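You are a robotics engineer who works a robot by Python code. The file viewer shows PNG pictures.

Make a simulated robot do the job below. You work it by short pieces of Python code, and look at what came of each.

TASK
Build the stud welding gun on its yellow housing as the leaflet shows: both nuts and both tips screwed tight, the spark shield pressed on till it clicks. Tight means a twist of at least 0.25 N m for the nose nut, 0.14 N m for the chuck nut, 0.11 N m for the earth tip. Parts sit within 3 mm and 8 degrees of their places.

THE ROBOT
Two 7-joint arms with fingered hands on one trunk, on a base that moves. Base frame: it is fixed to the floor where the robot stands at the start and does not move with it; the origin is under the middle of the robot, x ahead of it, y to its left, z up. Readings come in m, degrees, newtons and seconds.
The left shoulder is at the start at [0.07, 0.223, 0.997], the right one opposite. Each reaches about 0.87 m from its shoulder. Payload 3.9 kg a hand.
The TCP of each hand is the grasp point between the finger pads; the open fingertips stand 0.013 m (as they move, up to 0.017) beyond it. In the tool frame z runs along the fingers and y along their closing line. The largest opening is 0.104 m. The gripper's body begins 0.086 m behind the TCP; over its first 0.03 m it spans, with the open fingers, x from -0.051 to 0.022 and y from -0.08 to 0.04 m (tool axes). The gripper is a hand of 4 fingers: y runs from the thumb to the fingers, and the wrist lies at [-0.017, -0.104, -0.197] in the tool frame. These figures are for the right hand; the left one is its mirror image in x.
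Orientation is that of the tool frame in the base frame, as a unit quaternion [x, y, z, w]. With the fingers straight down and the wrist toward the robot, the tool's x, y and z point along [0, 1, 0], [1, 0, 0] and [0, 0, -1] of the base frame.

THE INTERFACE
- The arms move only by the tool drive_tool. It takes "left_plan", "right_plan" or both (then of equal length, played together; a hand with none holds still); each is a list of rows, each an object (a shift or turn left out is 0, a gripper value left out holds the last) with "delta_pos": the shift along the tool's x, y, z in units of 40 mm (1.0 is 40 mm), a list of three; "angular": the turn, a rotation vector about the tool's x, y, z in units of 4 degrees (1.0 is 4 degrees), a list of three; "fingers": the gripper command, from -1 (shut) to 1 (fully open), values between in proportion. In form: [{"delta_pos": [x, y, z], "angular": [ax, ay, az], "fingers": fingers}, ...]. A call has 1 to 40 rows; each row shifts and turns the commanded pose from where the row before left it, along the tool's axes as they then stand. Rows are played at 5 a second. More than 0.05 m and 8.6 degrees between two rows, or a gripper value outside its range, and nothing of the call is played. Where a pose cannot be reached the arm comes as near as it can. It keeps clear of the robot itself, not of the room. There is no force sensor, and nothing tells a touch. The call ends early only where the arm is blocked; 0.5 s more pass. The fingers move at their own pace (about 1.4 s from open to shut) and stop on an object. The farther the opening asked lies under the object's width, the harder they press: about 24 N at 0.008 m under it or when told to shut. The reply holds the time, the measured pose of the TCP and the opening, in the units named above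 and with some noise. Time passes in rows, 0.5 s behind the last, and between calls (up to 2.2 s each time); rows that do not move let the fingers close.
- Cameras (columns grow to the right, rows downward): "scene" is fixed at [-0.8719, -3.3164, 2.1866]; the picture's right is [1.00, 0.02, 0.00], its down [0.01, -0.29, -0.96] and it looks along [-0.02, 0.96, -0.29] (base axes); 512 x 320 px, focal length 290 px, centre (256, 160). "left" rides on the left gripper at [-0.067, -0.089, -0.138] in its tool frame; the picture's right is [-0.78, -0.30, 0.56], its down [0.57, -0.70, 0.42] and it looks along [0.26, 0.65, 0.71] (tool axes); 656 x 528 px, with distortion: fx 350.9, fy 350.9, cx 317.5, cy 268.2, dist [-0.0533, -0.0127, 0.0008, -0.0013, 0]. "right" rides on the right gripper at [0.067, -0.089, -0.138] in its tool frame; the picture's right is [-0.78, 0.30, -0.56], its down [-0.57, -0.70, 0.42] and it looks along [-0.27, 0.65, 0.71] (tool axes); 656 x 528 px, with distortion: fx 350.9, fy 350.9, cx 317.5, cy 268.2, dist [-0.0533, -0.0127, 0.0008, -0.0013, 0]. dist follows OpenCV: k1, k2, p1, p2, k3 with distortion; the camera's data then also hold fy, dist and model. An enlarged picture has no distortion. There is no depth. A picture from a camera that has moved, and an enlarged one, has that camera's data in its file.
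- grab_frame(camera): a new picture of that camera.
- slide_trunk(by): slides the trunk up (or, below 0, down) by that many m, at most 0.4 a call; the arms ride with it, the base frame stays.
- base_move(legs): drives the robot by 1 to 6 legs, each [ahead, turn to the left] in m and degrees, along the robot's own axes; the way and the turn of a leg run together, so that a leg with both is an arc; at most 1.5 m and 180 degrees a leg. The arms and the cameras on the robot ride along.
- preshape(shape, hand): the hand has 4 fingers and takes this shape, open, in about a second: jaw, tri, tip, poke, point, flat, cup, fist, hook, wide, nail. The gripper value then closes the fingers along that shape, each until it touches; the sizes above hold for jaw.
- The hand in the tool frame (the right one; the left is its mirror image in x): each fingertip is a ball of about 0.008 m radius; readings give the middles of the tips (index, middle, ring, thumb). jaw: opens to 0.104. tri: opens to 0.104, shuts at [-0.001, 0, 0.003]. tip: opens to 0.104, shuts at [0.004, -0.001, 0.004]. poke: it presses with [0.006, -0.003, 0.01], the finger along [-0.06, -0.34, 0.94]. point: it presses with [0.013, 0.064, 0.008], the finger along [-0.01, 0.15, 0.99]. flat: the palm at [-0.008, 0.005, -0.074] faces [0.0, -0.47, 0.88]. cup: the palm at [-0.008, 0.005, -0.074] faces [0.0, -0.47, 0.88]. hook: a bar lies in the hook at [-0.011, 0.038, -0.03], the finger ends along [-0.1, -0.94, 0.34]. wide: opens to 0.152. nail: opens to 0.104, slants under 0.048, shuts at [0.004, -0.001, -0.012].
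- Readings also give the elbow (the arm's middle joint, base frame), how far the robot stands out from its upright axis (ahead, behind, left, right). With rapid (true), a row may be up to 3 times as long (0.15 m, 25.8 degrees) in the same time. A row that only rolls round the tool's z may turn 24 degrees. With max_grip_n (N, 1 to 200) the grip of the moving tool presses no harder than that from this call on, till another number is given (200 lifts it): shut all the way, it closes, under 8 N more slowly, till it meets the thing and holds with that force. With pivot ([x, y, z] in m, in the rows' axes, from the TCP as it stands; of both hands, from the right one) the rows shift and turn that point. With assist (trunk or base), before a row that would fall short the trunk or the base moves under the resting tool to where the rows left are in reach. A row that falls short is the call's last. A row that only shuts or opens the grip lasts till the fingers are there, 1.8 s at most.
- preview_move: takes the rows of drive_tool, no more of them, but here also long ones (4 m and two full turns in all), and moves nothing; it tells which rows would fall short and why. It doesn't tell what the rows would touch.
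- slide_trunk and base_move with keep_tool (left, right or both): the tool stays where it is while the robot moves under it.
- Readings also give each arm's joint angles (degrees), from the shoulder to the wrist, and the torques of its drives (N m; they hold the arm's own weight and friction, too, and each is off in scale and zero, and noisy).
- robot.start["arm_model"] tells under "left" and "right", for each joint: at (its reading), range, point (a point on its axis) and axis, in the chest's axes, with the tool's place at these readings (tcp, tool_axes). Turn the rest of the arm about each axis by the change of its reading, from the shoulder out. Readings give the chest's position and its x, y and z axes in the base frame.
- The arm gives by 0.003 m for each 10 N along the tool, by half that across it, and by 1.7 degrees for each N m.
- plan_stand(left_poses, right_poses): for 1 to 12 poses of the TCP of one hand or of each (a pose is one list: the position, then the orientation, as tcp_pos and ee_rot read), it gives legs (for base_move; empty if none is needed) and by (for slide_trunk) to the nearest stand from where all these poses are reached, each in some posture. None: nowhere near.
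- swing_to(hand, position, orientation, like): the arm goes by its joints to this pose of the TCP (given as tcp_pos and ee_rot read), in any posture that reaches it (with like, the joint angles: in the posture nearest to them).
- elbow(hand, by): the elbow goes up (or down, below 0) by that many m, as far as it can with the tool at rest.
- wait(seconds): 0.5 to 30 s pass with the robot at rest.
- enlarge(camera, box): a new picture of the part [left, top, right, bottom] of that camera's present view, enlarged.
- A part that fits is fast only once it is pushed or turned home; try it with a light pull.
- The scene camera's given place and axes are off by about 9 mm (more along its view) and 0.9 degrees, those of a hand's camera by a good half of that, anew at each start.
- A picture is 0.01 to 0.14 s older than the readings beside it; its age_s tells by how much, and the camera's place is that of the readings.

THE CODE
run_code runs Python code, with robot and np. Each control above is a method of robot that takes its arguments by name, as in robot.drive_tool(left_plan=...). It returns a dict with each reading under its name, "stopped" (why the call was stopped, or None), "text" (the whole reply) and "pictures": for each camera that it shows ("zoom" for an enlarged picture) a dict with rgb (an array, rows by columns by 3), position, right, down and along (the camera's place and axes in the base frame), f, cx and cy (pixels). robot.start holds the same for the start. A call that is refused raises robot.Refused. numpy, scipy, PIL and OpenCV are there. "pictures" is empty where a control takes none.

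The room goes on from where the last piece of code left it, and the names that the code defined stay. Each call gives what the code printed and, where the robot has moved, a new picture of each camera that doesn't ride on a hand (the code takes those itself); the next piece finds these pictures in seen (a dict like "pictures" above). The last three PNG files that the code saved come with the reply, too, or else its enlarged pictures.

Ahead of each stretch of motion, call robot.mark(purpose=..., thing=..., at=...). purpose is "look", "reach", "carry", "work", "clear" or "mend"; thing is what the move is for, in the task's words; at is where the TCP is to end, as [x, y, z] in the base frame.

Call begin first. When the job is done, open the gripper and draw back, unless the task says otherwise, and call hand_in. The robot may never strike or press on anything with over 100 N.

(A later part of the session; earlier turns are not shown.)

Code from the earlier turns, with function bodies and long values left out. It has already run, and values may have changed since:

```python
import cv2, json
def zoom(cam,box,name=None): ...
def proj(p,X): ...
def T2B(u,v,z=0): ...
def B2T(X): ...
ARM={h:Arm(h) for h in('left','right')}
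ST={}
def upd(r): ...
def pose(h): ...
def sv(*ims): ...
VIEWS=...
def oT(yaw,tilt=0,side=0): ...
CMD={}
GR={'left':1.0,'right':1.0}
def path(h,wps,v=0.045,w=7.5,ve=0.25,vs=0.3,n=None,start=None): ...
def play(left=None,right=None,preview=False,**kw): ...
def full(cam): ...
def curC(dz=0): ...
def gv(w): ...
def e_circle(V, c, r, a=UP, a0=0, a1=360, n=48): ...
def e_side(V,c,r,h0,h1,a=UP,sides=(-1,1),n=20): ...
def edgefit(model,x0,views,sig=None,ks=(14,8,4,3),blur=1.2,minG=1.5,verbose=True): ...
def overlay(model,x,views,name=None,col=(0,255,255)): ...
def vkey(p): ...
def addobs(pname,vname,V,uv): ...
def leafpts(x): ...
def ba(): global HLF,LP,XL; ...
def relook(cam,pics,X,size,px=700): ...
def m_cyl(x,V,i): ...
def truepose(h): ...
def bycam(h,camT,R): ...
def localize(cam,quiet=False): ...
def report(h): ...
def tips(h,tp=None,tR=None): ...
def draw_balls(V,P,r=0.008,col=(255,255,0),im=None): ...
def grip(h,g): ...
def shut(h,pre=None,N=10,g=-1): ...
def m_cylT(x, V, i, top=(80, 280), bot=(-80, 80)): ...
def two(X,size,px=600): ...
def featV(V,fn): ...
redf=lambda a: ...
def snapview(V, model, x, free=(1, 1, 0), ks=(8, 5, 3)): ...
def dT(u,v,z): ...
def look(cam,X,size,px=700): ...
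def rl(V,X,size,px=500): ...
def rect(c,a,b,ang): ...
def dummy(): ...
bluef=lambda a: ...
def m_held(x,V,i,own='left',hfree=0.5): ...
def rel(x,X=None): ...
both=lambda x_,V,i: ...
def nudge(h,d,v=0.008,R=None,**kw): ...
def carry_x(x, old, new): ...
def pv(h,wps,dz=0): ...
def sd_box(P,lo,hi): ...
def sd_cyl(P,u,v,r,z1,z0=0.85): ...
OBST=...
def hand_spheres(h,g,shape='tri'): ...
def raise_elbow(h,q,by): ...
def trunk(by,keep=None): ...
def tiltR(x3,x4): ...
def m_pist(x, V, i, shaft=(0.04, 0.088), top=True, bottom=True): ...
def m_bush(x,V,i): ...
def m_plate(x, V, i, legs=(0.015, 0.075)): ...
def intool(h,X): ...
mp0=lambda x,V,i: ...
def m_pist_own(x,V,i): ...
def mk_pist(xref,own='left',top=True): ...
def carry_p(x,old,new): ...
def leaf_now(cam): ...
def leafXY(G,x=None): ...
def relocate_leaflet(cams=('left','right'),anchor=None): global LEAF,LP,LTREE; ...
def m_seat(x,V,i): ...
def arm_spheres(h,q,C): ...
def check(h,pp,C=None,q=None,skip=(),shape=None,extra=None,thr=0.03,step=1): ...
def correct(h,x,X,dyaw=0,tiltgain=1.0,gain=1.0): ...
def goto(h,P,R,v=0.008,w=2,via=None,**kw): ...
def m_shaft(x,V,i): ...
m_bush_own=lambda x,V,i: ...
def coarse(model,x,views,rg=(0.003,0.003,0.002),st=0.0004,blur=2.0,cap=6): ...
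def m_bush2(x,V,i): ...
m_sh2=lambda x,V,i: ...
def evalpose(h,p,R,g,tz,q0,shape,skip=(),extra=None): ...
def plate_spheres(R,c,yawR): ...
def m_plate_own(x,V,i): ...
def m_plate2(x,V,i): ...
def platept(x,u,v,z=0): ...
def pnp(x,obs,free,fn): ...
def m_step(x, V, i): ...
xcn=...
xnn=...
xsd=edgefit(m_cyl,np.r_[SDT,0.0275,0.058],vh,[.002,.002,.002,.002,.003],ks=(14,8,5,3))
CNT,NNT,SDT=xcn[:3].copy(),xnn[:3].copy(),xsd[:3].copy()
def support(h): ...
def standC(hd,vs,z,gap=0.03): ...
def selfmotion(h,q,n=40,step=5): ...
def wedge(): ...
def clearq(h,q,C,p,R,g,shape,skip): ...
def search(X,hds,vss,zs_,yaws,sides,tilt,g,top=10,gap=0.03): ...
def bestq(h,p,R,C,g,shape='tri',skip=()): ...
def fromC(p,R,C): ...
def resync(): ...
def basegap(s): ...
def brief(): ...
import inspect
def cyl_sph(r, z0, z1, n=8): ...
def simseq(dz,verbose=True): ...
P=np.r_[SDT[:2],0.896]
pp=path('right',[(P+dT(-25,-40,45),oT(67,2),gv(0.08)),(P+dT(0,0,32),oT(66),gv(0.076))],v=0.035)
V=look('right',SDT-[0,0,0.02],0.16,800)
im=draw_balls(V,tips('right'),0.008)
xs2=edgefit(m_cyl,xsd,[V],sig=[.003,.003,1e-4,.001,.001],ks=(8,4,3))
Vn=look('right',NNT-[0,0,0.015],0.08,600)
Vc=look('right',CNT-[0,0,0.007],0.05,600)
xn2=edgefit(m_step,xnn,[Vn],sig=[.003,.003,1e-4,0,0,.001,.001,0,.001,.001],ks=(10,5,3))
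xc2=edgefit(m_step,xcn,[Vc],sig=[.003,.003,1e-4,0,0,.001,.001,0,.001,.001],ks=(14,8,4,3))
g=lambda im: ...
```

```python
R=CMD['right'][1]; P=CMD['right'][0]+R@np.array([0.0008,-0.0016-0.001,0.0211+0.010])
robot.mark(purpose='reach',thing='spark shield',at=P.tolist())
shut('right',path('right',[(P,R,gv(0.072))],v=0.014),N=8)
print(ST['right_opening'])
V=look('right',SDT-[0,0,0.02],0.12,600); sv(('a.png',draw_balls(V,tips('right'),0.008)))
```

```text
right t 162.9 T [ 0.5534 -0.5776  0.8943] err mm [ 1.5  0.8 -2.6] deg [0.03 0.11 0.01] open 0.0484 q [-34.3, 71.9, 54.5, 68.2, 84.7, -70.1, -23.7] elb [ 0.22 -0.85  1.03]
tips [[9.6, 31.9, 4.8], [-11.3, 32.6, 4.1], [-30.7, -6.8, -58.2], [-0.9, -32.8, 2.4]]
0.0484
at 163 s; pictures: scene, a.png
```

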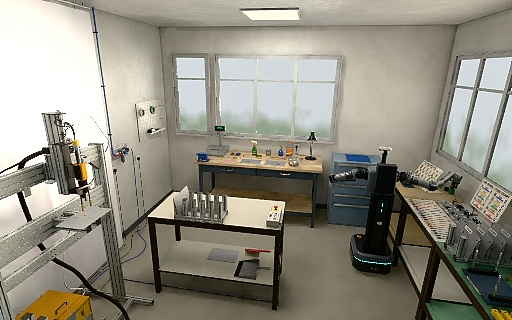

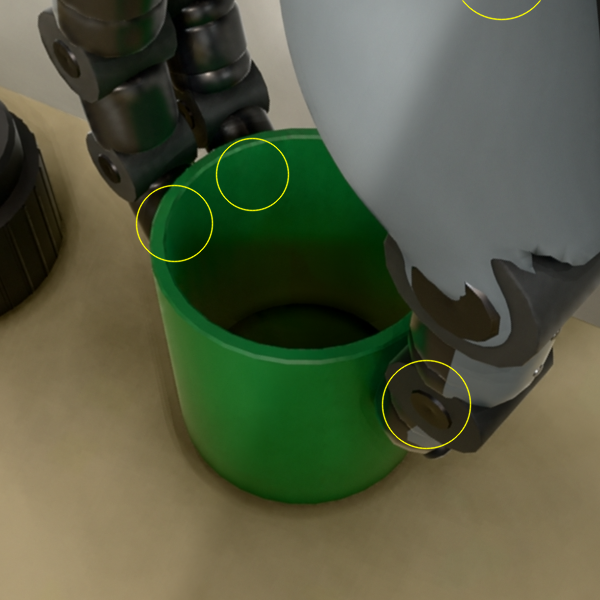

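```python
print(ARM['right'].rng.round())
C=curC(); q0=np.array(ST['right_joint angles'])
for (u,v,z,tl,sd) in [(0.36,-0.765,0.896,0,0),(0.38,-0.765,0.896,0,0),(0.33,-0.76,0.896,0,0),(0.30,-0.75,0.896,0,0),(0.36,-0.67,0.8735,12,10),(0.38,-0.665,0.8735,12,10),(0.33,-0.665,0.8735,12,10)]:
    for yaw in(10,30,45,60):
        pp=path('right',[(CMD['right'][0]+dT(0,-10,12),None),(T2B(u,v,z+0.012),oT(yaw,tl,sd)),(T2B(u,v,z),None)],v=0.02,w=4)
        q=check('right',pp,skip=('shield','table'),thr=None); print(u,v,yaw,brief(),q.round(),round(check.res['bench2'][0]*1000),round(check.res['panel2'][0]*1000))
```

```text
[[ -66.  170.]
 [ -23.  147.]
 [-147.  147.]
 [   2.  144.]
 [-164.  164.]
 [-115.  115.]
 [-172.  172.]]
0.36 -0.765 10 ({}, True, 3) [-62.  21.  68. 139.  45. -83.  46.] 24 43
0.36 -0.765 30 ({}, True, 4) [-62.  19.  73. 136.  60. -76.  22.] 22 44
0.36 -0.765 45 ({}, True, 5) [-61.  20.  77. 132.  72. -76.   3.] 20 44
0.36 -0.765 60 ({}, True, 6) [-59.  22.  80. 127.  83. -79. -14.] 19 43
0.38 -0.765 10 ({}, True, 4) [-62.  24.  68. 135.  46. -82.  45.] 27 43
0.38 -0.765 30 ({}, True, 4) [-61.  22.  73. 132.  60. -76.  21.] 24 45
0.38 -0.765 45 ({}, True, 5) [-60.  23.  77. 128.  72. -76.   2.] 22 44
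0.38 -0.765 60 ({}, True, 7) [-59.  26.  80. 122.  83. -79. -15.] 22 43
0.33 -0.76 10 ({}, True, 1) [ -23.   11.   77.  143.   22. -109.   20.] -103 45
0.33 -0.76 30 ({}, True, 1) [-63.  15.  72. 143.  59. -77.  24.] 19 44
0.33 -0.76 45 ({}, True, 4) [-62.  16.  76. 139.  71. -76.   5.] 17 44
0.33 -0.76 60 ({}, True, 5) [-60.  18.  80. 134.  83. -79. -12.] 15 43
0.3 -0.75 10 ({}, False, 1) [  34.   15.   92.  140.  -27. -113.  -34.] -101 45
0.3 -0.75 30 ({}, False, 1) [ -14.   11.   85.  143.   33. -114.   -2.] -99 44
0.3 -0.75 45 ({}, False, 1) [ -18.   11.   89.  143.   48. -114.  -10.] -102 43
0.3 -0.75 60 ({}, True, 4) [-61.  14.  79. 140.  82. -79.  -9.] 13 42
0.36 -0.67 10 ({}, True, 2) [-52.  17.  52. 142.  22. -72.  56.] -34 38
0.36 -0.67 30 ({}, True, 5) [-53.  16.  61. 139.  46. -62.  29.] -26 36
0.36 -0.67 45 ({}, True, 11) [-53.  19.  67. 133.  67. -62.   9.] -19 35
0.36 -0.67 60 ({}, True, 14) [-51.  23.  72. 125.  83. -68. -11.] -17 33
0.38 -0.665 10 ({}, True, 6) [-50.  21.  53. 138.  23. -71.  56.] -32 37
0.38 -0.665 30 ({}, True, 9) [-52.  20.  61. 134.  47. -62.  29.] -23 36
0.38 -0.665 45 ({}, True, 13) [-52.  22.  67. 129.  67. -62.   8.] -17 34
0.38 -0.665 60 ({}, True, 15) [-50.  27.  72. 121.  84. -68. -11.] -14 32
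0.33 -0.665 10 ({}, True, 1) [ 25.  -3.  84. 143. -10. -94. -11.] -32 38
0.33 -0.665 30 ({}, False, 1) [-65.  18.  56. 143.  44. -54.  39.] -14 36
0.33 -0.665 45 ({}, True, 4) [-54.  15.  65. 139.  64. -63.  11.] -22 35
0.33 -0.665 60 ({}, True, 12) [-53.  19.  71. 132.  82. -68.  -8.] -20 34
at 163 s; pictures: none, as the robot has not moved
```

```python
def brief(thr=0.035): return {n:(round(v[0]*1000),v[2]) for n,v in check.res.items() if v[0]<thr},check.ok,round(check.mm)
a=ARM['right']; print('stretch',max(np.linalg.norm(a.fk(np.array([0,60,0,j,0,0,0.]))[2][5]-a.fk(np.array([0,60,0,j,0,0,0.]))[2][1]) for j in range(2,60)))
def simseq2(s1,y1,s2,R2,dz=0):
    C=curC(dz); O0=dict(OBST); st=(CMD['right'][0],CMD['right'][1]); q=np.array(ST['right_joint angles']); g0=GR['right']
    def seg(name,wps,skip=(),extra=None,shape='tri'):
        nonlocal st,q
        pp=path('right',wps,start=st,v=0.02,w=4); q=check('right',pp,C,q,skip=skip,extra=extra,thr=None,shape=shape); st=pp[-1][:2]; GR['right']=pp[-1][2]; print(name,brief(),q.round(),B2T(arm_spheres('right',q,C)[3][3]).round(3))
    S1=T2B(*s1); S2=T2B(*s2)
    seg('carry',[(st[0]+dT(0,-8,12),None,gv(0.056)),(S1+[0,0,0.91],oT(y1)),(S1+[0,0,0.896],oT(y1))],skip=('shield',))
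    OBST['shield']=('c',*s1,0.028,0.906)
    P=np.r_[NNT[:2],0.8745]; R=oT(70,12,10)
    seg('to nose',[(S1+[0,0,0.90],oT(y1),gv(0.074)),(S1+[0,0,0.935],oT(y1),gv(0.074)),(T2B(0.53,-0.62,0.94),R),(P+dT(0,0,36),R),(P,R)],skip=('nose',))
    seg('carry',[(P+dT(0,-4,12),R,gv(0.056)),(T2B(0.51,-0.62,0.895),R),(S2+[0,0,0.887],R2),(S2+[0,0,0.8745],R2)],skip=('nose',))
    OBST['nose']=('c',*s2,0.028,0.887)
    P=np.r_[CNT[:2],0.863]; R=oT(45,4,38)
    seg('to cnut',[(S2+[0,0,0.88],R2,gv(0.074)),(S2+[0,0,0.92],R2,gv(0.074)),(T2B(0.49,-0.63,0.93),oT(60,8,20),gv(0.046)),(T2B(0.525,-0.55,0.91),R),(P+dT(0,-15,20),R),(P,R)],skip=('cnut',))
    OBST.clear(); OBST.update(O0); GR['right']=g0
for s1,y1,s2,R2 in [((0.45,-0.765),66,(0.40,-0.668),oT(70,12,10)),((0.43,-0.77),75,(0.42,-0.665),oT(80,12,10)),((0.38,-0.765),75,(0.46,-0.69),oT(70,12,10))]:
    print(s1,s2); simseq2(s1,y1,s2,R2)
```

```text
stretch 0.6357891127721285
(0.45, -0.765) (0.4, -0.668)
carry ({'table': (32, 'hand0'), 'bench2': (13, 'hand11'), 'panel2': (31, 'hand12')}, True, 11) [-55.  39.  79. 102.  87. -81. -27.] [ 0.111 -0.988  0.982]
to nose ({'table': (1, 'hand11'), 'wall': (31, 'hand21'), 'sill': (26, 'wrist'), 'shield': (8, 'hand11'), 'bench2': (9, 'hand11'), 'cnut': (31, 'hand0'), 'panel2': (24, 'hand12')}, True, 10) [-12.  75.  40.  51.  96. -65. -35.] [ 0.229 -0.776  1.023]
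carry ({'table': (3, 'hand11'), 'wall': (31, 'hand21'), 'shield': (28, 'hand13'), 'bench2': (16, 'elbow'), 'panel2': (27, 'fore')}, True, 13) [-53.  35.  72. 110.  97. -70. -25.] [ 0.099 -0.986  0.961]
to cnut ({'leaflet': (16, 'fore'), 'table': (-4, 'hand4'), 'wall': (33, 'hand21'), 'nose': (7, 'hand11'), 'shield': (34, 'hand13'), 'bench2': (18, 'elbow'), 'panel2': (31, 'fore')}, True, 12) [ -6.  73.  29.  53. 100. -57.   1.] [ 0.226 -0.757  1.007]
(0.43, -0.77) (0.42, -0.665)
carry ({'table': (32, 'hand0'), 'bench2': (6, 'hand11'), 'panel2': (24, 'hand12')}, True, 11) [-55.  37.  81. 103.  92. -86. -36.] [ 0.106 -0.991  0.979]
to nose ({'table': (1, 'hand11'), 'wall': (31, 'hand21'), 'sill': (26, 'wrist'), 'shield': (9, 'hand11'), 'bench2': (5, 'hand11'), 'cnut': (31, 'hand0'), 'panel2': (17, 'hand12')}, True, 10) [-12.  75.  39.  51.  97. -65. -35.] [ 0.229 -0.777  1.023]
carry ({'table': (3, 'hand11'), 'wall': (31, 'hand21'), 'shield': (10, 'hand13'), 'bench2': (24, 'elbow'), 'panel2': (27, 'fore')}, True, 16) [-49.  43.  72.  97. 103. -78. -37.] [ 0.133 -0.961  0.969]
to cnut ({'leaflet': (16, 'fore'), 'table': (-4, 'hand4'), 'wall': (32, 'hand21'), 'nose': (7, 'hand11'), 'shield': (7, 'hand13'), 'bench2': (26, 'elbow'), 'panel2': (30, 'fore')}, True, 15) [ -6.  73.  29.  53. 100. -57.   1.] [ 0.226 -0.757  1.008]
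(0.38, -0.765) (0.46, -0.69)
carry ({'table': (32, 'hand0'), 'bench2': (11, 'hand11'), 'panel2': (29, 'hand12')}, True, 9) [-57.  29.  82. 116.  92. -85. -31.] [ 0.07  -1.009  0.968]
to nose ({'table': (1, 'hand11'), 'wall': (31, 'hand21'), 'sill': (26, 'wrist'), 'shield': (9, 'hand11'), 'bench2': (7, 'hand11'), 'cnut': (31, 'hand0'), 'panel2': (22, 'hand12')}, True, 8) [-12.  75.  39.  51.  97. -65. -35.] [ 0.229 -0.777  1.024]
carry ({'table': (3, 'hand11'), 'wall': (31, 'hand21'), 'shield': (27, 'hand13'), 'bench2': (30, 'elbow'), 'panel2': (28, 'fore')}, True, 16) [-50.  43.  74.  92. 100. -73. -33.] [ 0.135 -0.963  0.975]
to cnut ({'leaflet': (16, 'fore'), 'table': (-4, 'hand4'), 'wall': (32, 'hand21'), 'nose': (7, 'hand11'), 'shield': (25, 'hand13'), 'bench2': (32, 'elbow'), 'panel2': (31, 'fore')}, True, 14) [ -6.  73.  29.  53. 100. -56.   1.] [ 0.226 -0.757  1.009]
at 163 s; pictures: none, as the robot has not moved
```

```python
s1=(0.375,-0.755); S1=T2B(*s1); z0=CMD['right'][0][2]
robot.mark(purpose='carry',thing='spark shield',at=(S1+[0,0,z0]).tolist())
pp=path('right',[(CMD['right'][0]+dT(-2,-6,12),None),(T2B(0.47,-0.67,z0+0.02),oT(70)),(S1+dT(3,3,0)+[0,0,z0+0.012],oT(72)),(S1+[0,0,z0+0.004],oT(72))],v=0.035,ve=0.15)
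check('right',pp,skip=('shield',),extra=cyl_sph(0.028,-0.011,0.044))
if check.ok: play(right=pp)
V=look('right',S1+[0,0,0.875],0.14,700); sv(('a.png',V['rgb']),('b.png',full('right')['rgb']))
```

```text
right 11 rows; ik True jmargin 9 q [-57.  29.  81. 119.  90. -84. -26.] elb [ 0.07 -1.01  0.97] {'table': (6, 10, 'part'), 'bench2': (22, 10, 'elbow')}
right t 165.6 T [ 0.3753 -0.7547  0.8988] err mm [ 0.3  0.3 -2.1] deg [ 0.    0.   -0.18] open 0.0483 q [-49.2, 27.8, 83.3, 119.0, 84.9, -90.6, -26.0] elb [ 0.07 -0.99  0.94]
at 166 s; pictures: scene, a.png, b.png
```

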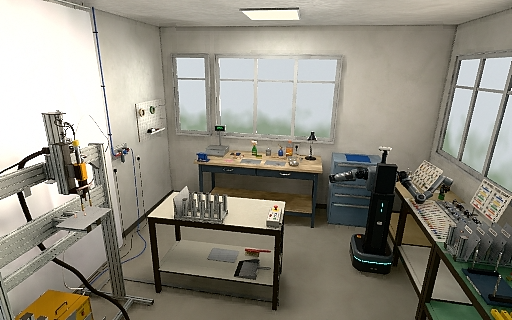

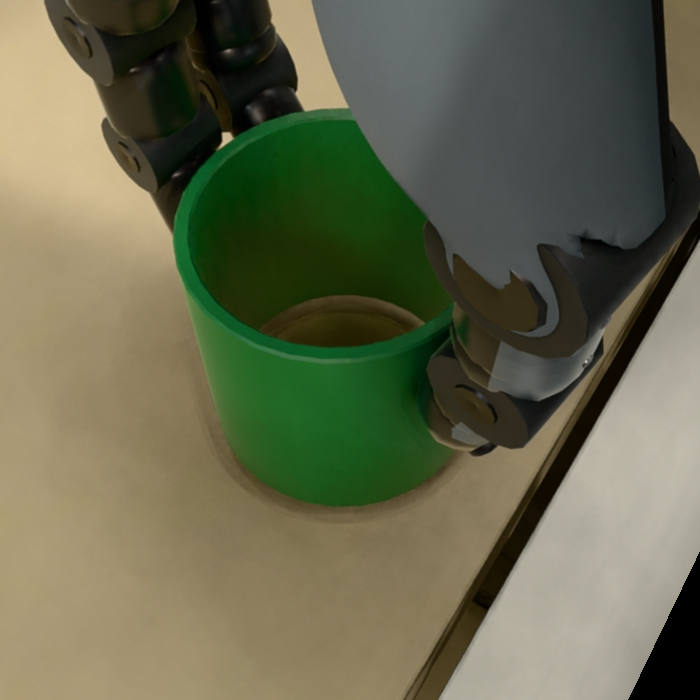

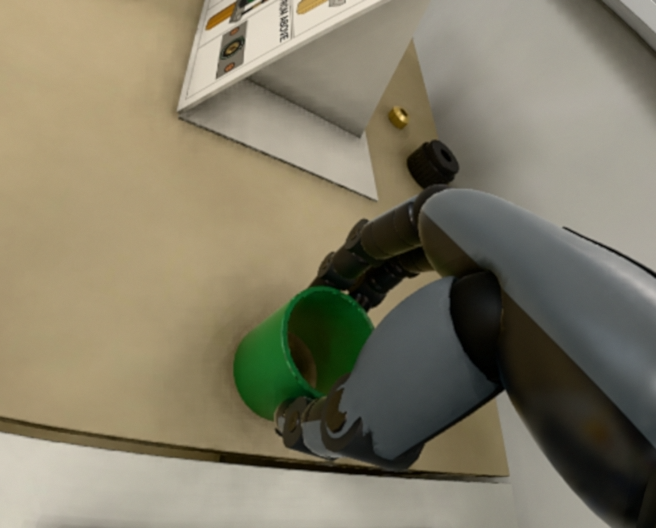

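```python
z=zoom('scene',[385,160,475,216]); im=cv2.resize(z['rgb'],None,fx=2,fy=2,interpolation=cv2.INTER_CUBIC); sv(('a.png',im))
print(ST['right_elbow'],B2T(ST['right_elbow']),ST['right_joint torques'],ST['chest position'])
print([ (k,type(v)) for k,v in VIEWS.items()][-20:])
```

```text
[0.7962, -0.5874, 0.9359] [ 0.07367048 -0.98803981  0.9359    ] [-6.66, 10.84, 9.15, 5.56, -0.16, 0.36, -0.1] [0.4724, -0.3737, 1.0812]
[('r65.5', <class 'tuple'>), ('l68.4', <class 'tuple'>), ('r68.4', <class 'tuple'>), ('l84.6', <class 'tuple'>), ('r84.6', <class 'tuple'>), ('l85.5', <class 'tuple'>), ('r85.5', <class 'tuple'>), ('l86.8', <class 'tuple'>), ('r86.8', <class 'tuple'>), ('l90.0', <class 'tuple'>), ('r90.0', <class 'tuple'>), ('l129.1', <class 'tuple'>), ('r129.1', <class 'tuple'>), ('l130.8', <class 'tuple'>), ('r130.8', <class 'tuple'>), ('l132.3', <class 'tuple'>), ('r132.3', <class 'tuple'>), ('l134.0', <class 'tuple'>), ('r134.0', <class 'tuple'>), ('r153.0', <class 'tuple'>)]
at 166 s; pictures: a.png
```

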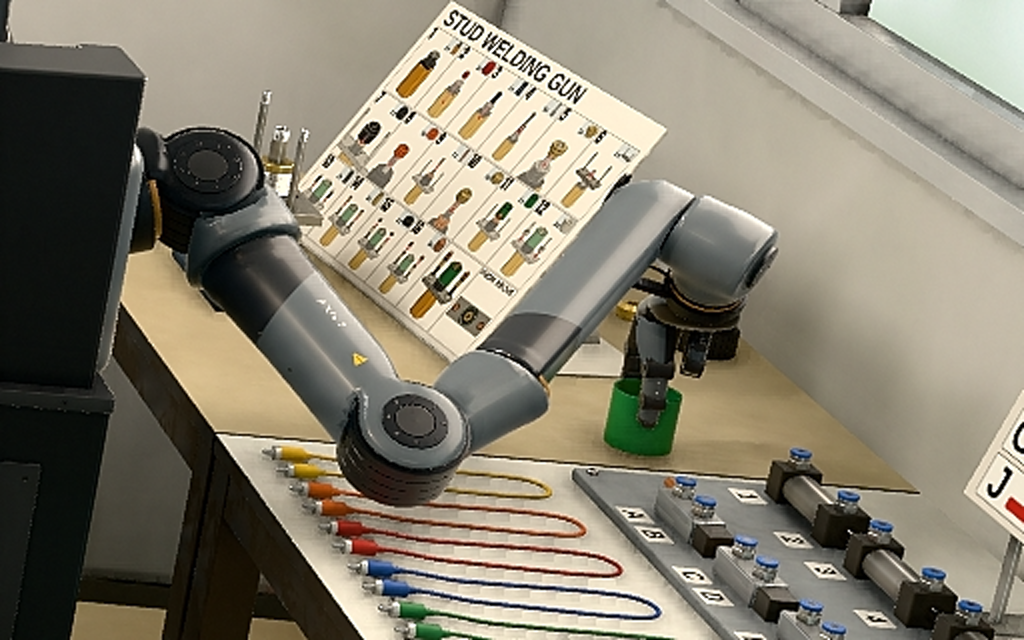

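```python
robot.mark(purpose='carry',thing='spark shield',at=(S1+[0,0,z0]).tolist())
upd(robot.elbow(hand='right',by=0.035)); print(B2T(ST['right_elbow']),ST['right_joint angles'],B2T(pose('right')[0]))
p1=S1+[0,0,z0-0.0005]
play(right=path('right',[(p1,None)],v=0.004,vs=0.7,ve=0.5))
OBST['shield']=('c',*s1,0.028,0.906)
Pn=np.r_[(NNT[:2]+xn2[:2])/2,0.876]; Rn=oT(70,12,10)
pp0=grip('right',gv(0.074))
GRs=GR['right']; GR['right']=gv(0.074)
pp=path('right',[(p1+dT(0,0,30),None),(p1+dT(25,30,42),oT(72,3,2)),(T2B(0.525,-0.57,0.935),Rn),(Pn+dT(0,-3,36),Rn,gv(0.076))],v=0.04); GR['right']=GRs
check('right',pp)
```

```text
[ 0.06721277 -1.00799571  0.9596    ] [-55.2, 28.7, 81.5, 118.9, 88.7, -85.2, -25.7] [ 0.37534651 -0.75447167  0.8988    ]
right t 167.0 T [ 0.3762 -0.7535  0.8971] err mm [1.4 1.3 0.7] deg [ 0.14  0.08 -0.07] open 0.0483 q [-51.9, 27.9, 82.0, 118.9, 86.3, -87.7, -26.1] elb [ 0.07 -1.    0.95]
right 12 rows; ik True jmargin 13 q [-11.  76.  45.  53.  92. -70. -32.] elb [ 0.23 -0.77  1.03] {'sill': (28, 11, 'wrist'), 'nose': (13, 11, 'hand11'), 'shield': (8, 0, 'hand11'), 'bench2': (6, 0, 'elbow'), 'panel2': (21, 6, 'fore')}
at 167 s; pictures: scene
```

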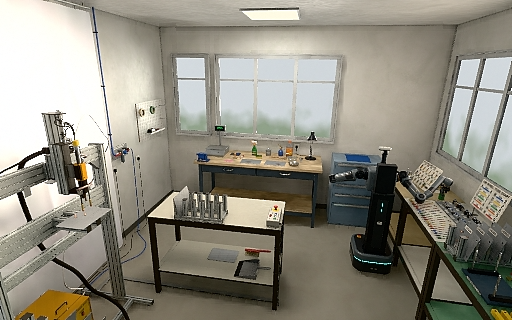

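```python
p2=p1-[0,0,0.002]; R=CMD['right'][1]
robot.mark(purpose='clear',thing='spark shield',at=(p2+dT(0,0,32)).tolist())
GR['right']=gv(0.074)
up=path('right',[(p2+dT(0,0,32),None),(p2+dT(25,30,45),oT(72,3,2)),(T2B(0.525,-0.57,0.935),Rn),(Pn+dT(0,-3,36),Rn,gv(0.076))],v=0.04,start=(p2,R))
play(right=[(p2,R,-1),(p2,R,gv(0.074))]+up[:3])
robot.mark(purpose='reach',thing='nose nut',at=Pn.tolist())
play(right=up[3:])
```

```text
right t 169.5 T [ 0.4002 -0.7221  0.9381] err mm [ 0.1  2.4 -1.3] deg [ 0.18  0.2  -0.23] open 0.0744 q [-48.2, 36.8, 84.9, 112.4, 88.5, -90.3, -22.4] elb [ 0.11 -0.97  0.95]
right t 171.8 T [ 0.5495 -0.4805  0.913 ] err mm [-0.3 -0.3  1. ] deg [-0.17  0.05  0.05] open 0.0764 q [-9.8, 75.5, 45.0, 52.5, 90.1, -70.5, -31.8] elb [ 0.23 -0.77  1.02]
at 172 s; pictures: scene
```

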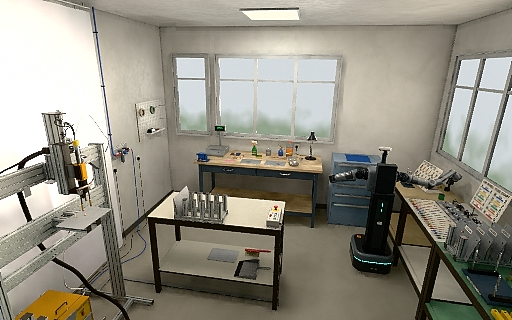

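```python
tp,tR=report('right')
Vn=look('right',NNT-[0,0,0.015],0.12,700); Vc=look('right',CNT-[0,0,0.007],0.06,700)
xn3=edgefit(m_step,coarse(m_step,xnn,[Vn],rg=(.005,.005,0)),[Vn],sig=[.003,.003,1e-4,0,0,.001,.001,0,.001,.001],ks=(6,4,3)); print(B2T(xn3[:3]),xn3[5:]*1000,intool('right',xn3[:3])*1000)
xc3=edgefit(m_step,coarse(m_step,xcn,[Vc],rg=(.007,.007,0)),[Vc],sig=[.003,.003,1e-4,0,0,.001,.001,0,.001,.001],ks=(6,4,3)); print(B2T(xc3[:3]),xc3[5:]*1000)
z=zoom('scene',[385,160,475,216])
sv(('a.png',np.hstack([draw_balls(Vn,tips('right'),im=overlay(m_step,xn3,[Vn])),overlay(m_step,xc3,[Vc])])),('b.png',cv2.resize(z['rgb'],None,fx=2,fy=2,interpolation=cv2.INTER_CUBIC)))
```

```text
right true-cmd mm [-0.4 -0.3  1.8] deg [-0.06 -0.11  0.05]
fit inliers 0.68 med px 0.15
[ 0.55081436 -0.47659184  0.8867762 ] [23.50547678 28.14309572 11.         37.40001449  9.55905322] [-4.66969903 -1.60051111 26.86056108]
fit inliers 0.83 med px 0.15
[ 0.51453512 -0.39668617  0.86581474] [10.58647627 14.43001096  5.         15.2459368   6.70583986]
at 172 s; pictures: a.png, b.png
```

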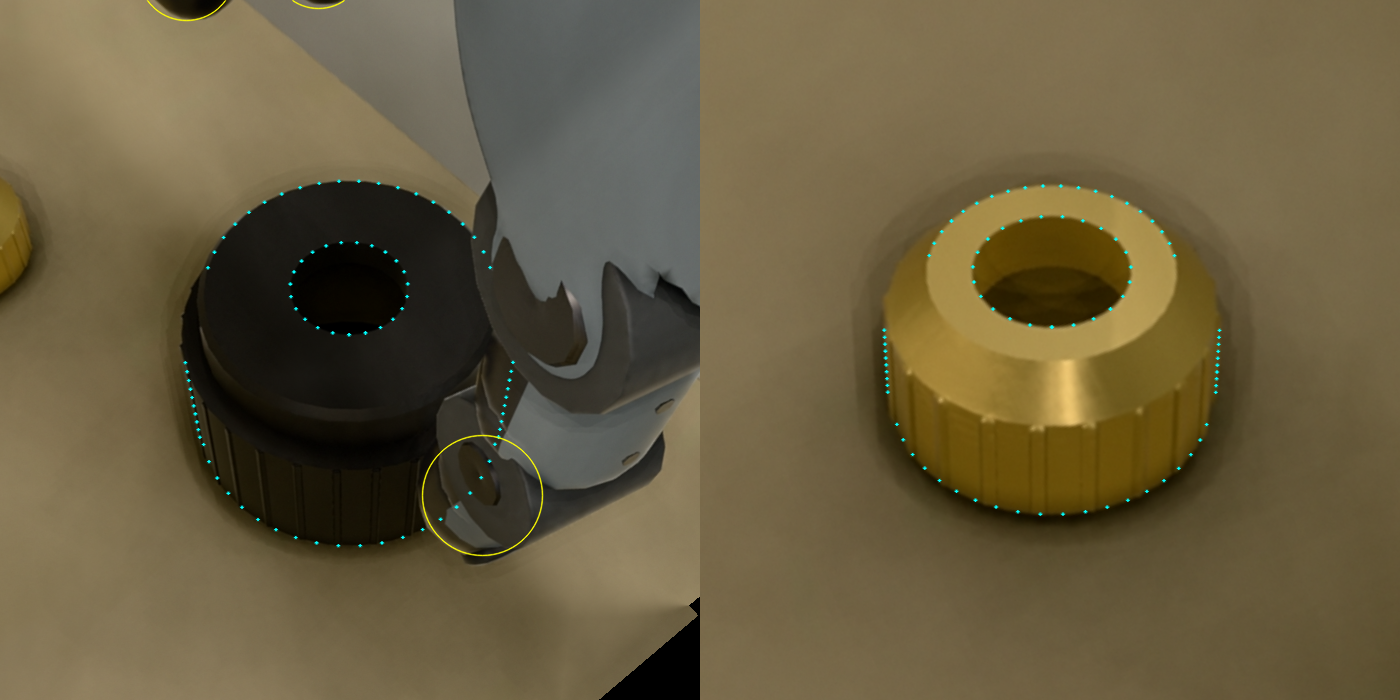

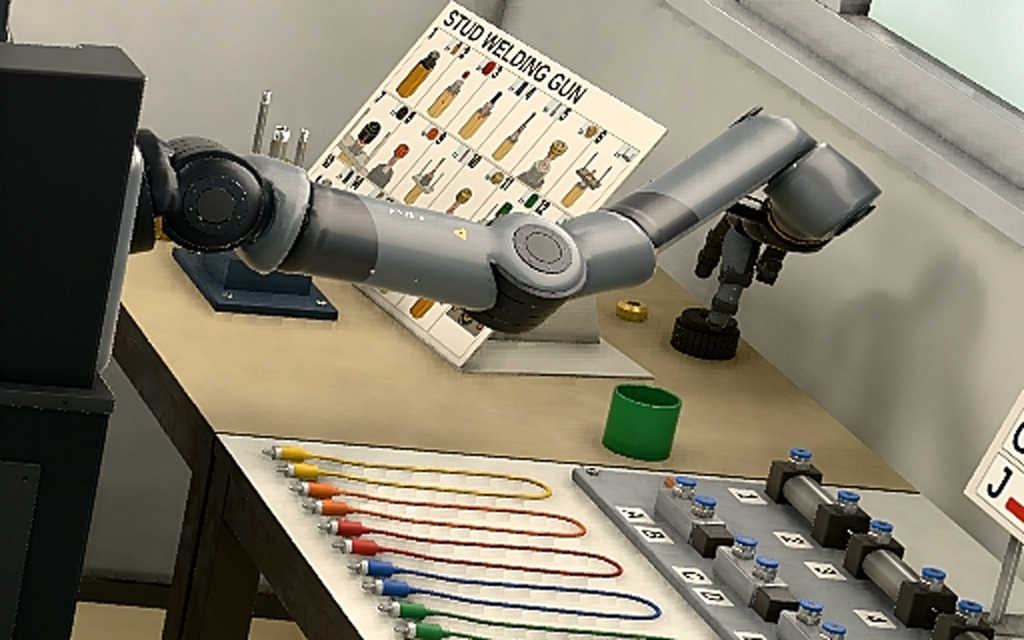

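```python
NN=xn3[:3].copy(); off=CMD['right'][0]-tp
for yaw,tl,sd,z in[(70,12,10,0.8735),(70,8,10,0.872),(70,5,10,0.871),(70,5,6,0.871),(70,0,10,0.870),(65,4,10,0.871)]:
    R=oT(yaw,tl,sd); P=np.r_[NN[:2],z]
    check('right',path('right',[(P+dT(0,0,10),R),(P,R)],v=0.01),skip=('nose',),thr=None); print(yaw,tl,sd,brief(0.05),[(round((P+R@t)[2],4)) for t in([.01,.033,.004],[-.011,.033,.004],[0,-.033,.003])])
```

```text
70 12 10 ({'leaflet': (36, 'fore'), 'table': (0, 'hand11'), 'wall': (30, 'hand21'), 'sill': (29, 'wrist'), 'cnut': (31, 'hand0'), 'panel2': (45, 'upper')}, True, 45) [np.float64(0.8782), np.float64(0.8746), np.float64(0.8637)]
70 8 10 ({'leaflet': (33, 'fore'), 'table': (2, 'hand11'), 'wall': (28, 'hand21'), 'sill': (28, 'wrist'), 'cnut': (29, 'hand0')}, True, 45) [np.float64(0.8744), np.float64(0.8708), np.float64(0.8645)]
70 5 10 ({'leaflet': (25, 'fore'), 'table': (3, 'hand11'), 'wall': (26, 'hand21'), 'sill': (28, 'wrist'), 'cnut': (29, 'hand0')}, True, 41) [np.float64(0.8717), np.float64(0.868), np.float64(0.8652)]
70 5 6 ({'leaflet': (20, 'fore'), 'table': (3, 'hand11'), 'wall': (31, 'hand21'), 'sill': (29, 'wrist'), 'cnut': (29, 'hand0')}, True, 45) [np.float64(0.871), np.float64(0.8688), np.float64(0.8652)]
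70 0 10 ({'leaflet': (7, 'fore'), 'table': (4, 'hand4'), 'wall': (24, 'hand21'), 'sill': (20, 'wrist'), 'cnut': (28, 'hand0')}, True, 32) [np.float64(0.8678), np.float64(0.8642), np.float64(0.867)]
65 4 10 ({'leaflet': (21, 'fore'), 'table': (4, 'hand11'), 'wall': (26, 'hand21'), 'sill': (29, 'wrist'), 'cnut': (32, 'hand0')}, True, 45) [np.float64(0.8711), np.float64(0.8675), np.float64(0.8658)]
at 172 s; pictures: none, as the robot has not moved
```

```python
R=oT(70,8,10); P=np.r_[NN[:2],0.872]+[0.0003,0.0002,-0.0003]-R[:,1]*0.001
robot.mark(purpose='reach',thing='nose nut',at=P.tolist())
shut('right',path('right',[(P+dT(0,0,14),R),(P,R,gv(0.072))],v=0.014,w=2),N=10)
V=look('right',NN-[0,0,0.015],0.11,600); sv(('a.png',draw_balls(V,tips('right'),im=overlay(m_step,xn3,[V]))))
s2=(0.46,-0.675); S2=T2B(*s2); z0=P[2]; R2=oT(76,8,10)
pp=path('right',[(P+dT(0,-5,12),None),(T2B(0.53,-0.60,z0+0.02),oT(73,8,10)),(S2+dT(3,4,0)+[0,0,z0+0.011],R2),(S2+[0,0,z0+0.002],R2)],v=0.035,ve=0.12)
check('right',pp,skip=('nose',),extra=cyl_sph(0.028,-0.014,0.021),thr=0.04)
```

```text
right t 174.7 T [ 0.5499 -0.4773  0.8705] err mm [-0.8  0.1 -1.1] deg [-0.08  0.15  0.13] open 0.0494 q [-3.5, 75.3, 37.2, 46.2, 88.7, -70.4, -34.4] elb [ 0.23 -0.75  1.02]
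tips [[10.2, 31.2, 3.5], [-11.4, 30.2, 3.8], [-30.4, -6.9, -55.1], [0.5, -35.4, 3.1]]
right 10 rows; ik True jmargin 24 q [-42.  47.  74.  88.  94. -84. -35.] elb [ 0.16 -0.93  0.96] {'leaflet': (35, 0, 'fore'), 'table': (-2, 9, 'part'), 'wall': (28, 0, 'hand21'), 'sill': (31, 2, 'wrist'), 'bench2': (14, 9, 'upper'), 'panel2': (10, 9, 'fore')}
at 175 s; pictures: scene, a.png
```

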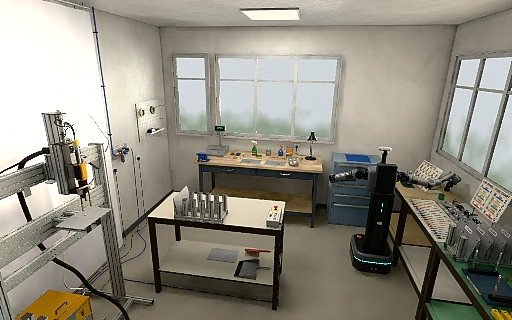

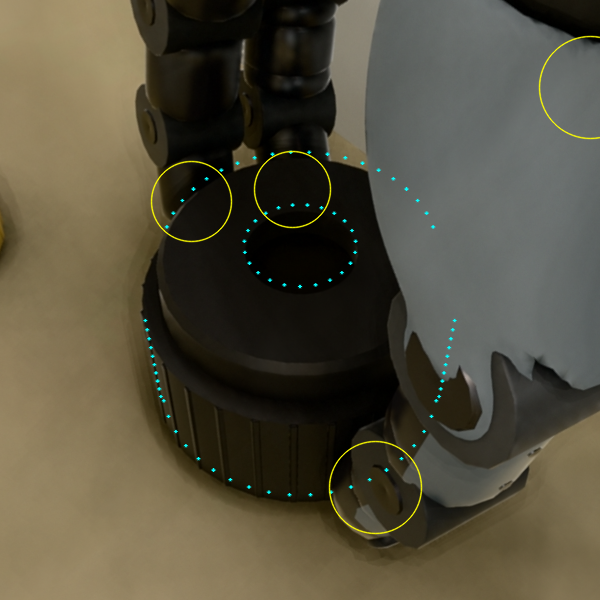

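```python
s2=(0.465,-0.668); S2=T2B(*s2); R2=oT(72,8,10)
robot.mark(purpose='carry',thing='nose nut',at=(S2+[0,0,z0]).tolist())
pp=path('right',[(P+dT(0,-5,12),None),(T2B(0.53,-0.60,z0+0.02),oT(71,8,10)),(S2+dT(3,4,0)+[0,0,z0+0.011],R2),(S2+[0,0,z0+0.003],R2)],v=0.035,ve=0.12)
check('right',pp,skip=('nose',),thr=0.04)
play(right=pp)
```

```text
right 10 rows; ik True jmargin 24 q [-42.  47.  73.  90.  92. -81. -31.] elb [ 0.16 -0.93  0.96] {'leaflet': (35, 0, 'fore'), 'table': (8, 9, 'hand11'), 'wall': (28, 0, 'hand21'), 'sill': (32, 1, 'wrist'), 'bench2': (14, 9, 'upper'), 'panel2': (10, 9, 'fore')}
right t 177.0 T [ 0.464  -0.6692  0.8745] err mm [-1.2 -1.  -0.1] deg [-0.12  0.02 -0.34] open 0.0477 q [-41.3, 46.3, 73.3, 90.1, 91.3, -81.1, -30.3] elb [ 0.15 -0.93  0.96]
at 177 s; pictures: scene
```

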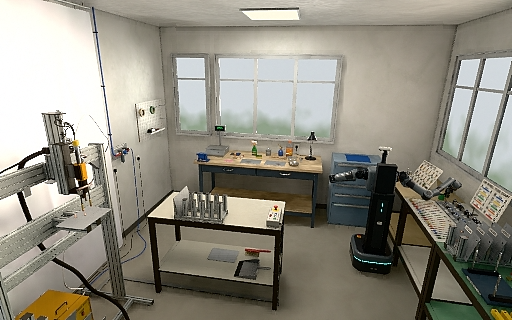

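```python
tp,tR=report('right')
x0=xn3.copy(); x0[:3]=S2+[0,0,0.8868+0.003]
def m_nn_own(x,V,i):
    a=tiltR(x[3],x[4])[:,2]; c=x[:3]
    return [e_circle(V,c,x[5],a,170,260,14),e_circle(V,c,x[9],a,0,360,24),e_circle(V,c-a*x[8],x[6]-0.0004,a,-75,10,16),e_circle(V,c-a*x[7],x[6]-0.0004,a,-80,20,16)]+e_side(V,c,x[6],-x[8]+0.0015,-x[7]-0.001,a,sides=(-1,),n=14)
V=look('right',x0[:3]-[0,0,0.015],0.11,700); V['rgb']=g(V['rgb'])
x0[8]=0.0365
xn4=edgefit(m_nn_own,coarse(m_nn_own,x0,[V],rg=(.004,.004,0)),[V],sig=[.003,.003,.003,.05,.05,0,0,.001,0,0],ks=(10,6,4,3)); print(B2T(xn4[:3]),np.degrees(xn4[3:5]),xn4[5:]*1000)
z=zoom('scene',[385,160,475,216])
sv(('a.png',overlay(m_nn_own,xn4,[V])),('b.png',cv2.resize(z['rgb'],None,fx=2,fy=2,interpolation=cv2.INTER_CUBIC)))
```

```text
right true-cmd mm [-1.7 -0.9 -0.5] deg [-0.04 -0.03 -0.2 ]
fit inliers 0.73 med px 0.19
[ 0.46333043 -0.66893831  0.88986083] [ 0.78960281 -0.19631933] [23.50547678 28.14309572 10.79900246 36.5         9.55905322]
at 177 s; pictures: a.png, b.png
```

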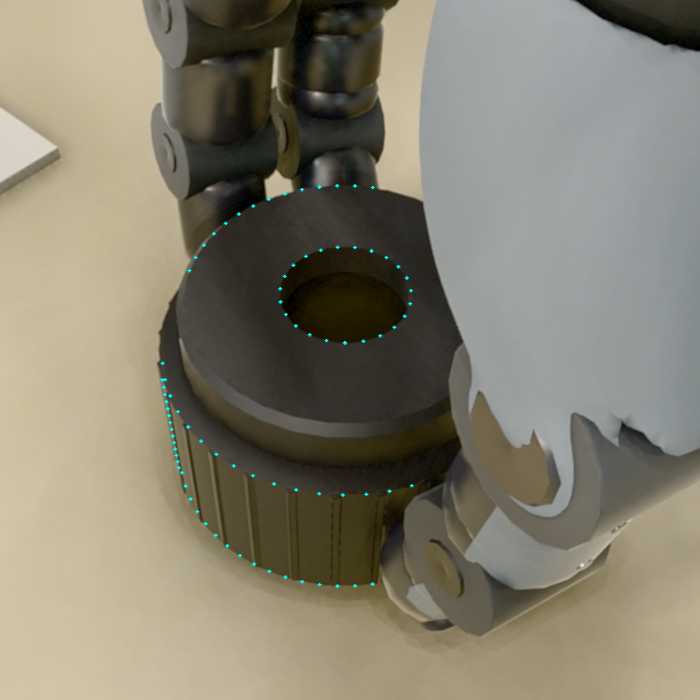

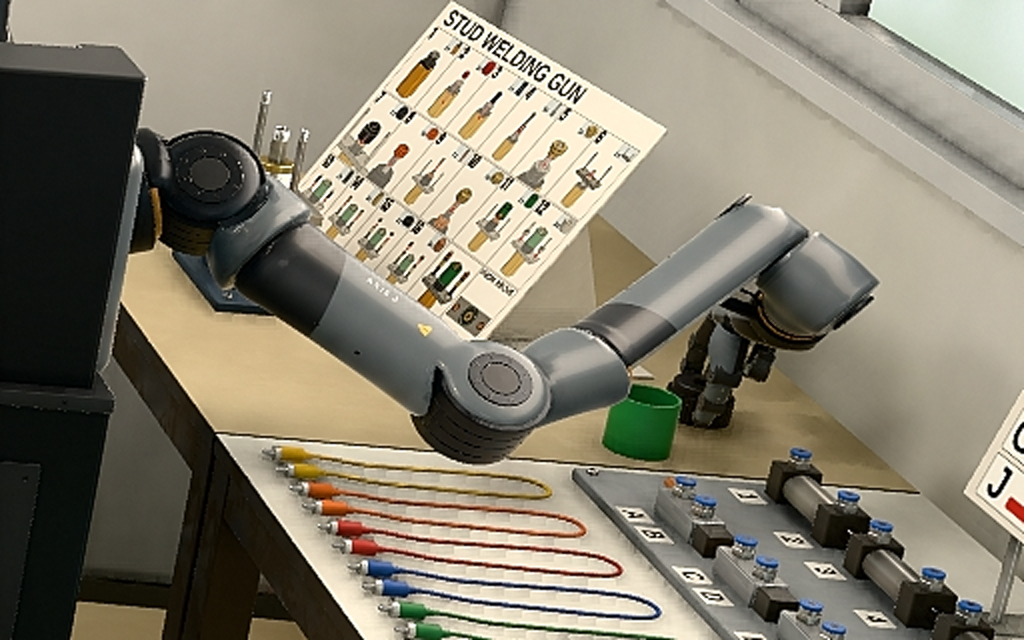

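```python
R=CMD['right'][1]; p2=CMD['right'][0]-[0,0,0.003]
robot.mark(purpose='clear',thing='nose nut',at=(p2+dT(10,15,55)).tolist())
GR['right']=gv(0.072)
up=path('right',[(p2+dT(0,0,36),None),(p2+dT(10,15,55),None,gv(0.08))],v=0.035,start=(p2,R))
OBST['nose']=('c',0.4633,-0.669,0.028,0.887); check('right',up)
play(right=[(p2+[0,0,0.001],R,-1),(p2,R,-1),(p2,R,gv(0.072))]+up)
robot.mark(purpose='reach',thing='chuck nut',at=[CNT[0],CNT[1],0.862])
r=upd(robot.preshape(shape='tip',hand='right')); GR['right']=1
print(ST['right_opening'],ST['right_fingertips'],ST['right_joint angles'],B2T(ST['right_elbow']))
```

```text
right 5 rows; ik True jmargin 24 q [-42.  53.  76.  87.  93. -84. -27.] elb [ 0.18 -0.92  0.98] {'table': (9, 0, 'hand11'), 'nose': (5, 0, 'hand11'), 'bench2': (12, 0, 'upper'), 'panel2': (9, 0, 'fore')}
right t 180.1 T [ 0.4764 -0.6526  0.9258] err mm [ 1.4  0.2 -0.8] deg [-0.2   0.15 -0.21] open 0.0792 q [-42.1, 53.5, 76.0, 86.7, 93.4, -83.5, -26.8] elb [ 0.18 -0.92  0.99]
0.0989 [[0.0122, 0.0539, 0.0042], [-0.0107, -0.0026, -0.0431], [-0.0295, -0.0074, -0.0542], [0.0001, -0.0602, 0.0011]] [-42.1, 53.4, 76.0, 86.8, 93.3, -83.4, -26.9] [ 0.17442608 -0.91973724  0.9865    ]
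at 181 s; pictures: scene
```

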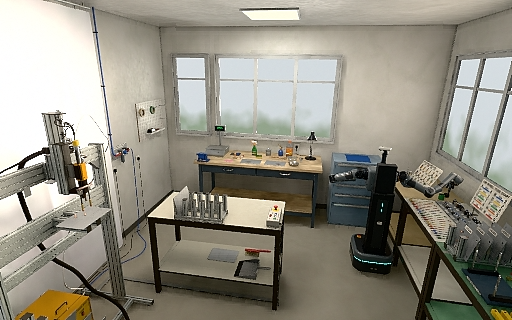

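```python
_hs0=hand_spheres
def hand_spheres(h,g,shape='tri'):
    if shape not in('tip','nail'): return _hs0(h,g,shape)
    S=_hs0('left',g,'tri').copy(); S[4:8]=[(0.011,-0.003,-0.043,0.009),(0.011,0.015,-0.03,0.011),(0.011,0.032,-0.042,0.012),(0.011,0.03,-0.068,0.013)]; S[0,0]=-0.009
    if h=='right': S[:,0]*=-1
    return S
src=inspect.getsource(check).replace("'tri' if shape in('tri','tip','nail') else 'jaw'","shape if shape in('tri','tip','nail') else 'jaw'"); exec(src)
CN=xc3[:3].copy(); print(B2T(CN))
out=[]
for dz in(0,-0.04):
  for yaw in(30,45,60,75):
    for tl in(-6,0,6):
      for sd in(25,32,38):
        R=oT(yaw,tl,sd); mid=np.array([0.004,0,0.003]); P=np.r_[CN[:2],0.8605]-R@mid
        pp=path('right',[(T2B(0.535,-0.56,0.915),R,gv(0.046)),(P+dT(0,-12,18),R),(P,R)],v=0.03,w=6)
        q=check('right',pp,curC(dz),skip=('cnut',),thr=None); r_=check.res
        out.append((round(min(r_['leaflet'][0],r_['wall'][0]+0.005,r_['sill'][0]+0.005)*1000),dz,yaw,tl,sd,brief(0.04),q.round().astype(int).tolist()))
out.sort(key=lambda t:-t[0])
for o in out[:25]: print(o)
```

```text
[ 0.51453512 -0.39668617  0.86581474]
(24, -0.04, 45, 6, 38, ({'leaflet': (24, 'fore'), 'table': (-6, 'hand11'), 'wall': (24, 'hand21'), 'sill': (39, 'wrist'), 'nose': (16, 'hand11'), 'shield': (39, 'fore'), 'bench2': (12, 'upper'), 'panel2': (-8, 'fore')}, True, 23), [-5, 72, 36, 55, 94, -60, 3])
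(19, 0, 45, 6, 38, ({'leaflet': (19, 'fore'), 'table': (-6, 'hand11'), 'wall': (24, 'hand21'), 'sill': (39, 'wrist'), 'nose': (16, 'hand11'), 'bench2': (37, 'upper'), 'panel2': (11, 'fore')}, True, 25), [-2, 68, 36, 53, 91, -60, -1])
(15, -0.04, 45, 0, 38, ({'leaflet': (15, 'fore'), 'table': (-3, 'hand11'), 'wall': (20, 'hand21'), 'sill': (28, 'wrist'), 'nose': (18, 'hand11'), 'bench2': (13, 'upper'), 'panel2': (5, 'fore')}, True, 23), [1, 77, 28, 48, 96, -65, 4])
(11, -0.04, 45, 6, 32, ({'leaflet': (11, 'fore'), 'table': (-6, 'hand11'), 'wall': (29, 'hand21'), 'nose': (17, 'hand11'), 'bench2': (13, 'upper'), 'panel2': (-5, 'fore')}, True, 23), [-9, 74, 34, 60, 91, -57, 7])
(10, 0, 45, 0, 38, ({'leaflet': (10, 'fore'), 'table': (-3, 'hand11'), 'wall': (20, 'hand21'), 'sill': (28, 'wrist'), 'nose': (18, 'hand11'), 'bench2': (38, 'upper'), 'panel2': (25, 'fore')}, True, 24), [4, 72, 29, 45, 91, -64, 0])
(7, 0, 45, 6, 32, ({'leaflet': (7, 'fore'), 'table': (-6, 'hand11'), 'wall': (29, 'hand21'), 'nose': (17, 'hand11'), 'bench2': (37, 'upper'), 'panel2': (12, 'fore')}, True, 25), [-5, 69, 34, 59, 87, -57, 4])
(3, -0.04, 30, 0, 38, ({'leaflet': (3, 'fore'), 'table': (-3, 'hand11'), 'wall': (32, 'hand21'), 'rib': (39, 'hand11'), 'nose': (18, 'hand11'), 'shield': (39, 'fore'), 'bench2': (12, 'upper'), 'panel2': (-13, 'fore')}, True, 23), [-16, 71, 36, 70, 82, -52, 33])
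(3, -0.04, 30, 6, 38, ({'leaflet': (3, 'fore'), 'table': (-6, 'hand11'), 'wall': (36, 'hand21'), 'rib': (38, 'hand12'), 'nose': (16, 'hand11'), 'shield': (28, 'fore'), 'bench2': (-4, 'upper'), 'panel2': (-23, 'fore')}, True, 23), [-18, 66, 39, 75, 76, -49, 33])
(3, -0.04, 45, 0, 32, ({'leaflet': (3, 'fore'), 'table': (-2, 'hand11'), 'wall': (24, 'hand21'), 'sill': (32, 'wrist'), 'nose': (19, 'hand11'), 'bench2': (13, 'upper'), 'panel2': (5, 'fore')}, True, 23), [-3, 78, 26, 53, 94, -62, 7])
(1, -0.04, 30, -6, 38, ({'leaflet': (1, 'fore'), 'table': (0, 'hand0'), 'wall': (28, 'hand21'), 'rib': (39, 'hand11'), 'nose': (19, 'hand11'), 'bench2': (12, 'upper'), 'panel2': (3, 'fore')}, True, 23), [-13, 76, 31, 64, 87, -57, 33])
(0, 0, 30, 6, 38, ({'leaflet': (0, 'fore'), 'table': (-6, 'hand11'), 'wall': (36, 'hand21'), 'rib': (38, 'hand12'), 'nose': (16, 'hand11'), 'bench2': (12, 'upper'), 'panel2': (-8, 'fore')}, True, 24), [-14, 61, 38, 73, 72, -48, 29])
(-1, 0, 30, 0, 38, ({'leaflet': (-1, 'fore'), 'table': (-3, 'hand11'), 'wall': (32, 'hand21'), 'rib': (39, 'hand11'), 'nose': (18, 'hand11'), 'bench2': (33, 'upper'), 'panel2': (3, 'fore')}, True, 24), [-12, 66, 35, 68, 77, -52, 30])
(-1, -0.04, 45, -6, 38, ({'leaflet': (-1, 'fore'), 'table': (0, 'hand0'), 'wall': (17, 'hand21'), 'sill': (15, 'wrist'), 'nose': (19, 'hand11'), 'bench2': (14, 'upper'), 'panel2': (6, 'fore')}, True, 23), [15, 79, 18, 36, 94, -71, 3])
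(-1, -0.04, 60, 6, 25, ({'leaflet': (-1, 'fore'), 'table': (-5, 'hand11'), 'wall': (27, 'hand21'), 'sill': (20, 'wrist'), 'nose': (16, 'hand11'), 'bench2': (14, 'upper'), 'panel2': (4, 'fore')}, True, 23), [10, 79, 22, 42, 96, -68, -17])
(-2, 0, 45, 0, 32, ({'leaflet': (-2, 'fore'), 'table': (-2, 'hand11'), 'wall': (24, 'hand21'), 'sill': (32, 'wrist'), 'nose': (19, 'hand11'), 'bench2': (38, 'upper'), 'panel2': (25, 'fore')}, True, 24), [0, 73, 27, 51, 89, -62, 4])
(-3, 0, 30, -6, 38, ({'leaflet': (-3, 'fore'), 'table': (0, 'hand0'), 'wall': (28, 'hand21'), 'rib': (39, 'hand11'), 'nose': (19, 'hand11'), 'bench2': (37, 'upper'), 'panel2': (19, 'fore')}, True, 24), [-9, 70, 31, 62, 82, -56, 30])
(-3, 0, 75, 6, 38, ({'leaflet': (23, 'fore'), 'table': (-6, 'hand11'), 'wall': (-8, 'hand24'), 'sill': (-2, 'wrist'), 'nose': (18, 'hand11'), 'panel2': (26, 'fore')}, False, 17), [10, 73, 35, 35, 97, -85, -29])
(-3, -0.04, 75, 6, 38, ({'leaflet': (25, 'fore'), 'table': (-6, 'hand11'), 'wall': (-8, 'hand24'), 'sill': (-2, 'wrist'), 'nose': (18, 'hand11'), 'bench2': (16, 'upper'), 'panel2': (5, 'fore')}, False, 15), [11, 75, 36, 37, 96, -85, -25])
(-5, 0, 60, -6, 38, ({'leaflet': (-5, 'fore'), 'table': (0, 'hand0'), 'wall': (10, 'hand21'), 'sill': (-5, 'wrist'), 'nose': (20, 'hand11'), 'panel2': (26, 'fore')}, False, 20), [13, 76, 21, 36, 97, -77, -10])
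(-6, 0, 75, 0, 38, ({'leaflet': (8, 'fore'), 'table': (-3, 'hand11'), 'wall': (-11, 'hand24'), 'sill': (-8, 'wrist'), 'nose': (19, 'hand11'), 'panel2': (26, 'fore')}, False, 17), [11, 74, 31, 38, 96, -83, -24])
(-6, -0.04, 45, 6, 25, ({'leaflet': (-6, 'fore'), 'table': (-5, 'hand11'), 'wall': (34, 'hand21'), 'nose': (17, 'hand11'), 'bench2': (13, 'upper'), 'panel2': (-1, 'fore')}, True, 23), [-13, 76, 32, 65, 86, -55, 12])
(-6, -0.04, 75, 0, 38, ({'leaflet': (5, 'fore'), 'table': (-3, 'hand11'), 'wall': (-11, 'hand24'), 'sill': (-7, 'wrist'), 'nose': (19, 'hand11'), 'bench2': (17, 'upper'), 'panel2': (6, 'fore')}, False, 15), [17, 79, 25, 33, 99, -89, -23])
(-8, 0, 60, 6, 25, ({'leaflet': (-8, 'fore'), 'table': (-5, 'hand11'), 'wall': (27, 'hand21'), 'sill': (20, 'wrist'), 'nose': (16, 'hand11'), 'bench2': (38, 'upper'), 'panel2': (24, 'fore')}, True, 25), [12, 74, 24, 39, 91, -67, -20])
(-9, 0, 60, 6, 38, ({'leaflet': (-9, 'fore'), 'table': (-6, 'hand11'), 'wall': (15, 'hand21'), 'sill': (2, 'wrist'), 'nose': (17, 'hand11'), 'bench2': (39, 'upper'), 'panel2': (24, 'fore')}, False, 9), [33, 77, 21, 11, 91, -78, -33])
(-9, 0, 75, -6, 38, ({'leaflet': (-7, 'fore'), 'table': (0, 'hand0'), 'wall': (-14, 'hand24'), 'sill': (-12, 'wrist'), 'nose': (20, 'hand11'), 'panel2': (27, 'fore')}, False, 16), [13, 76, 23, 38, 97, -84, -19])
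at 181 s; pictures: none, as the robot has not moved
```

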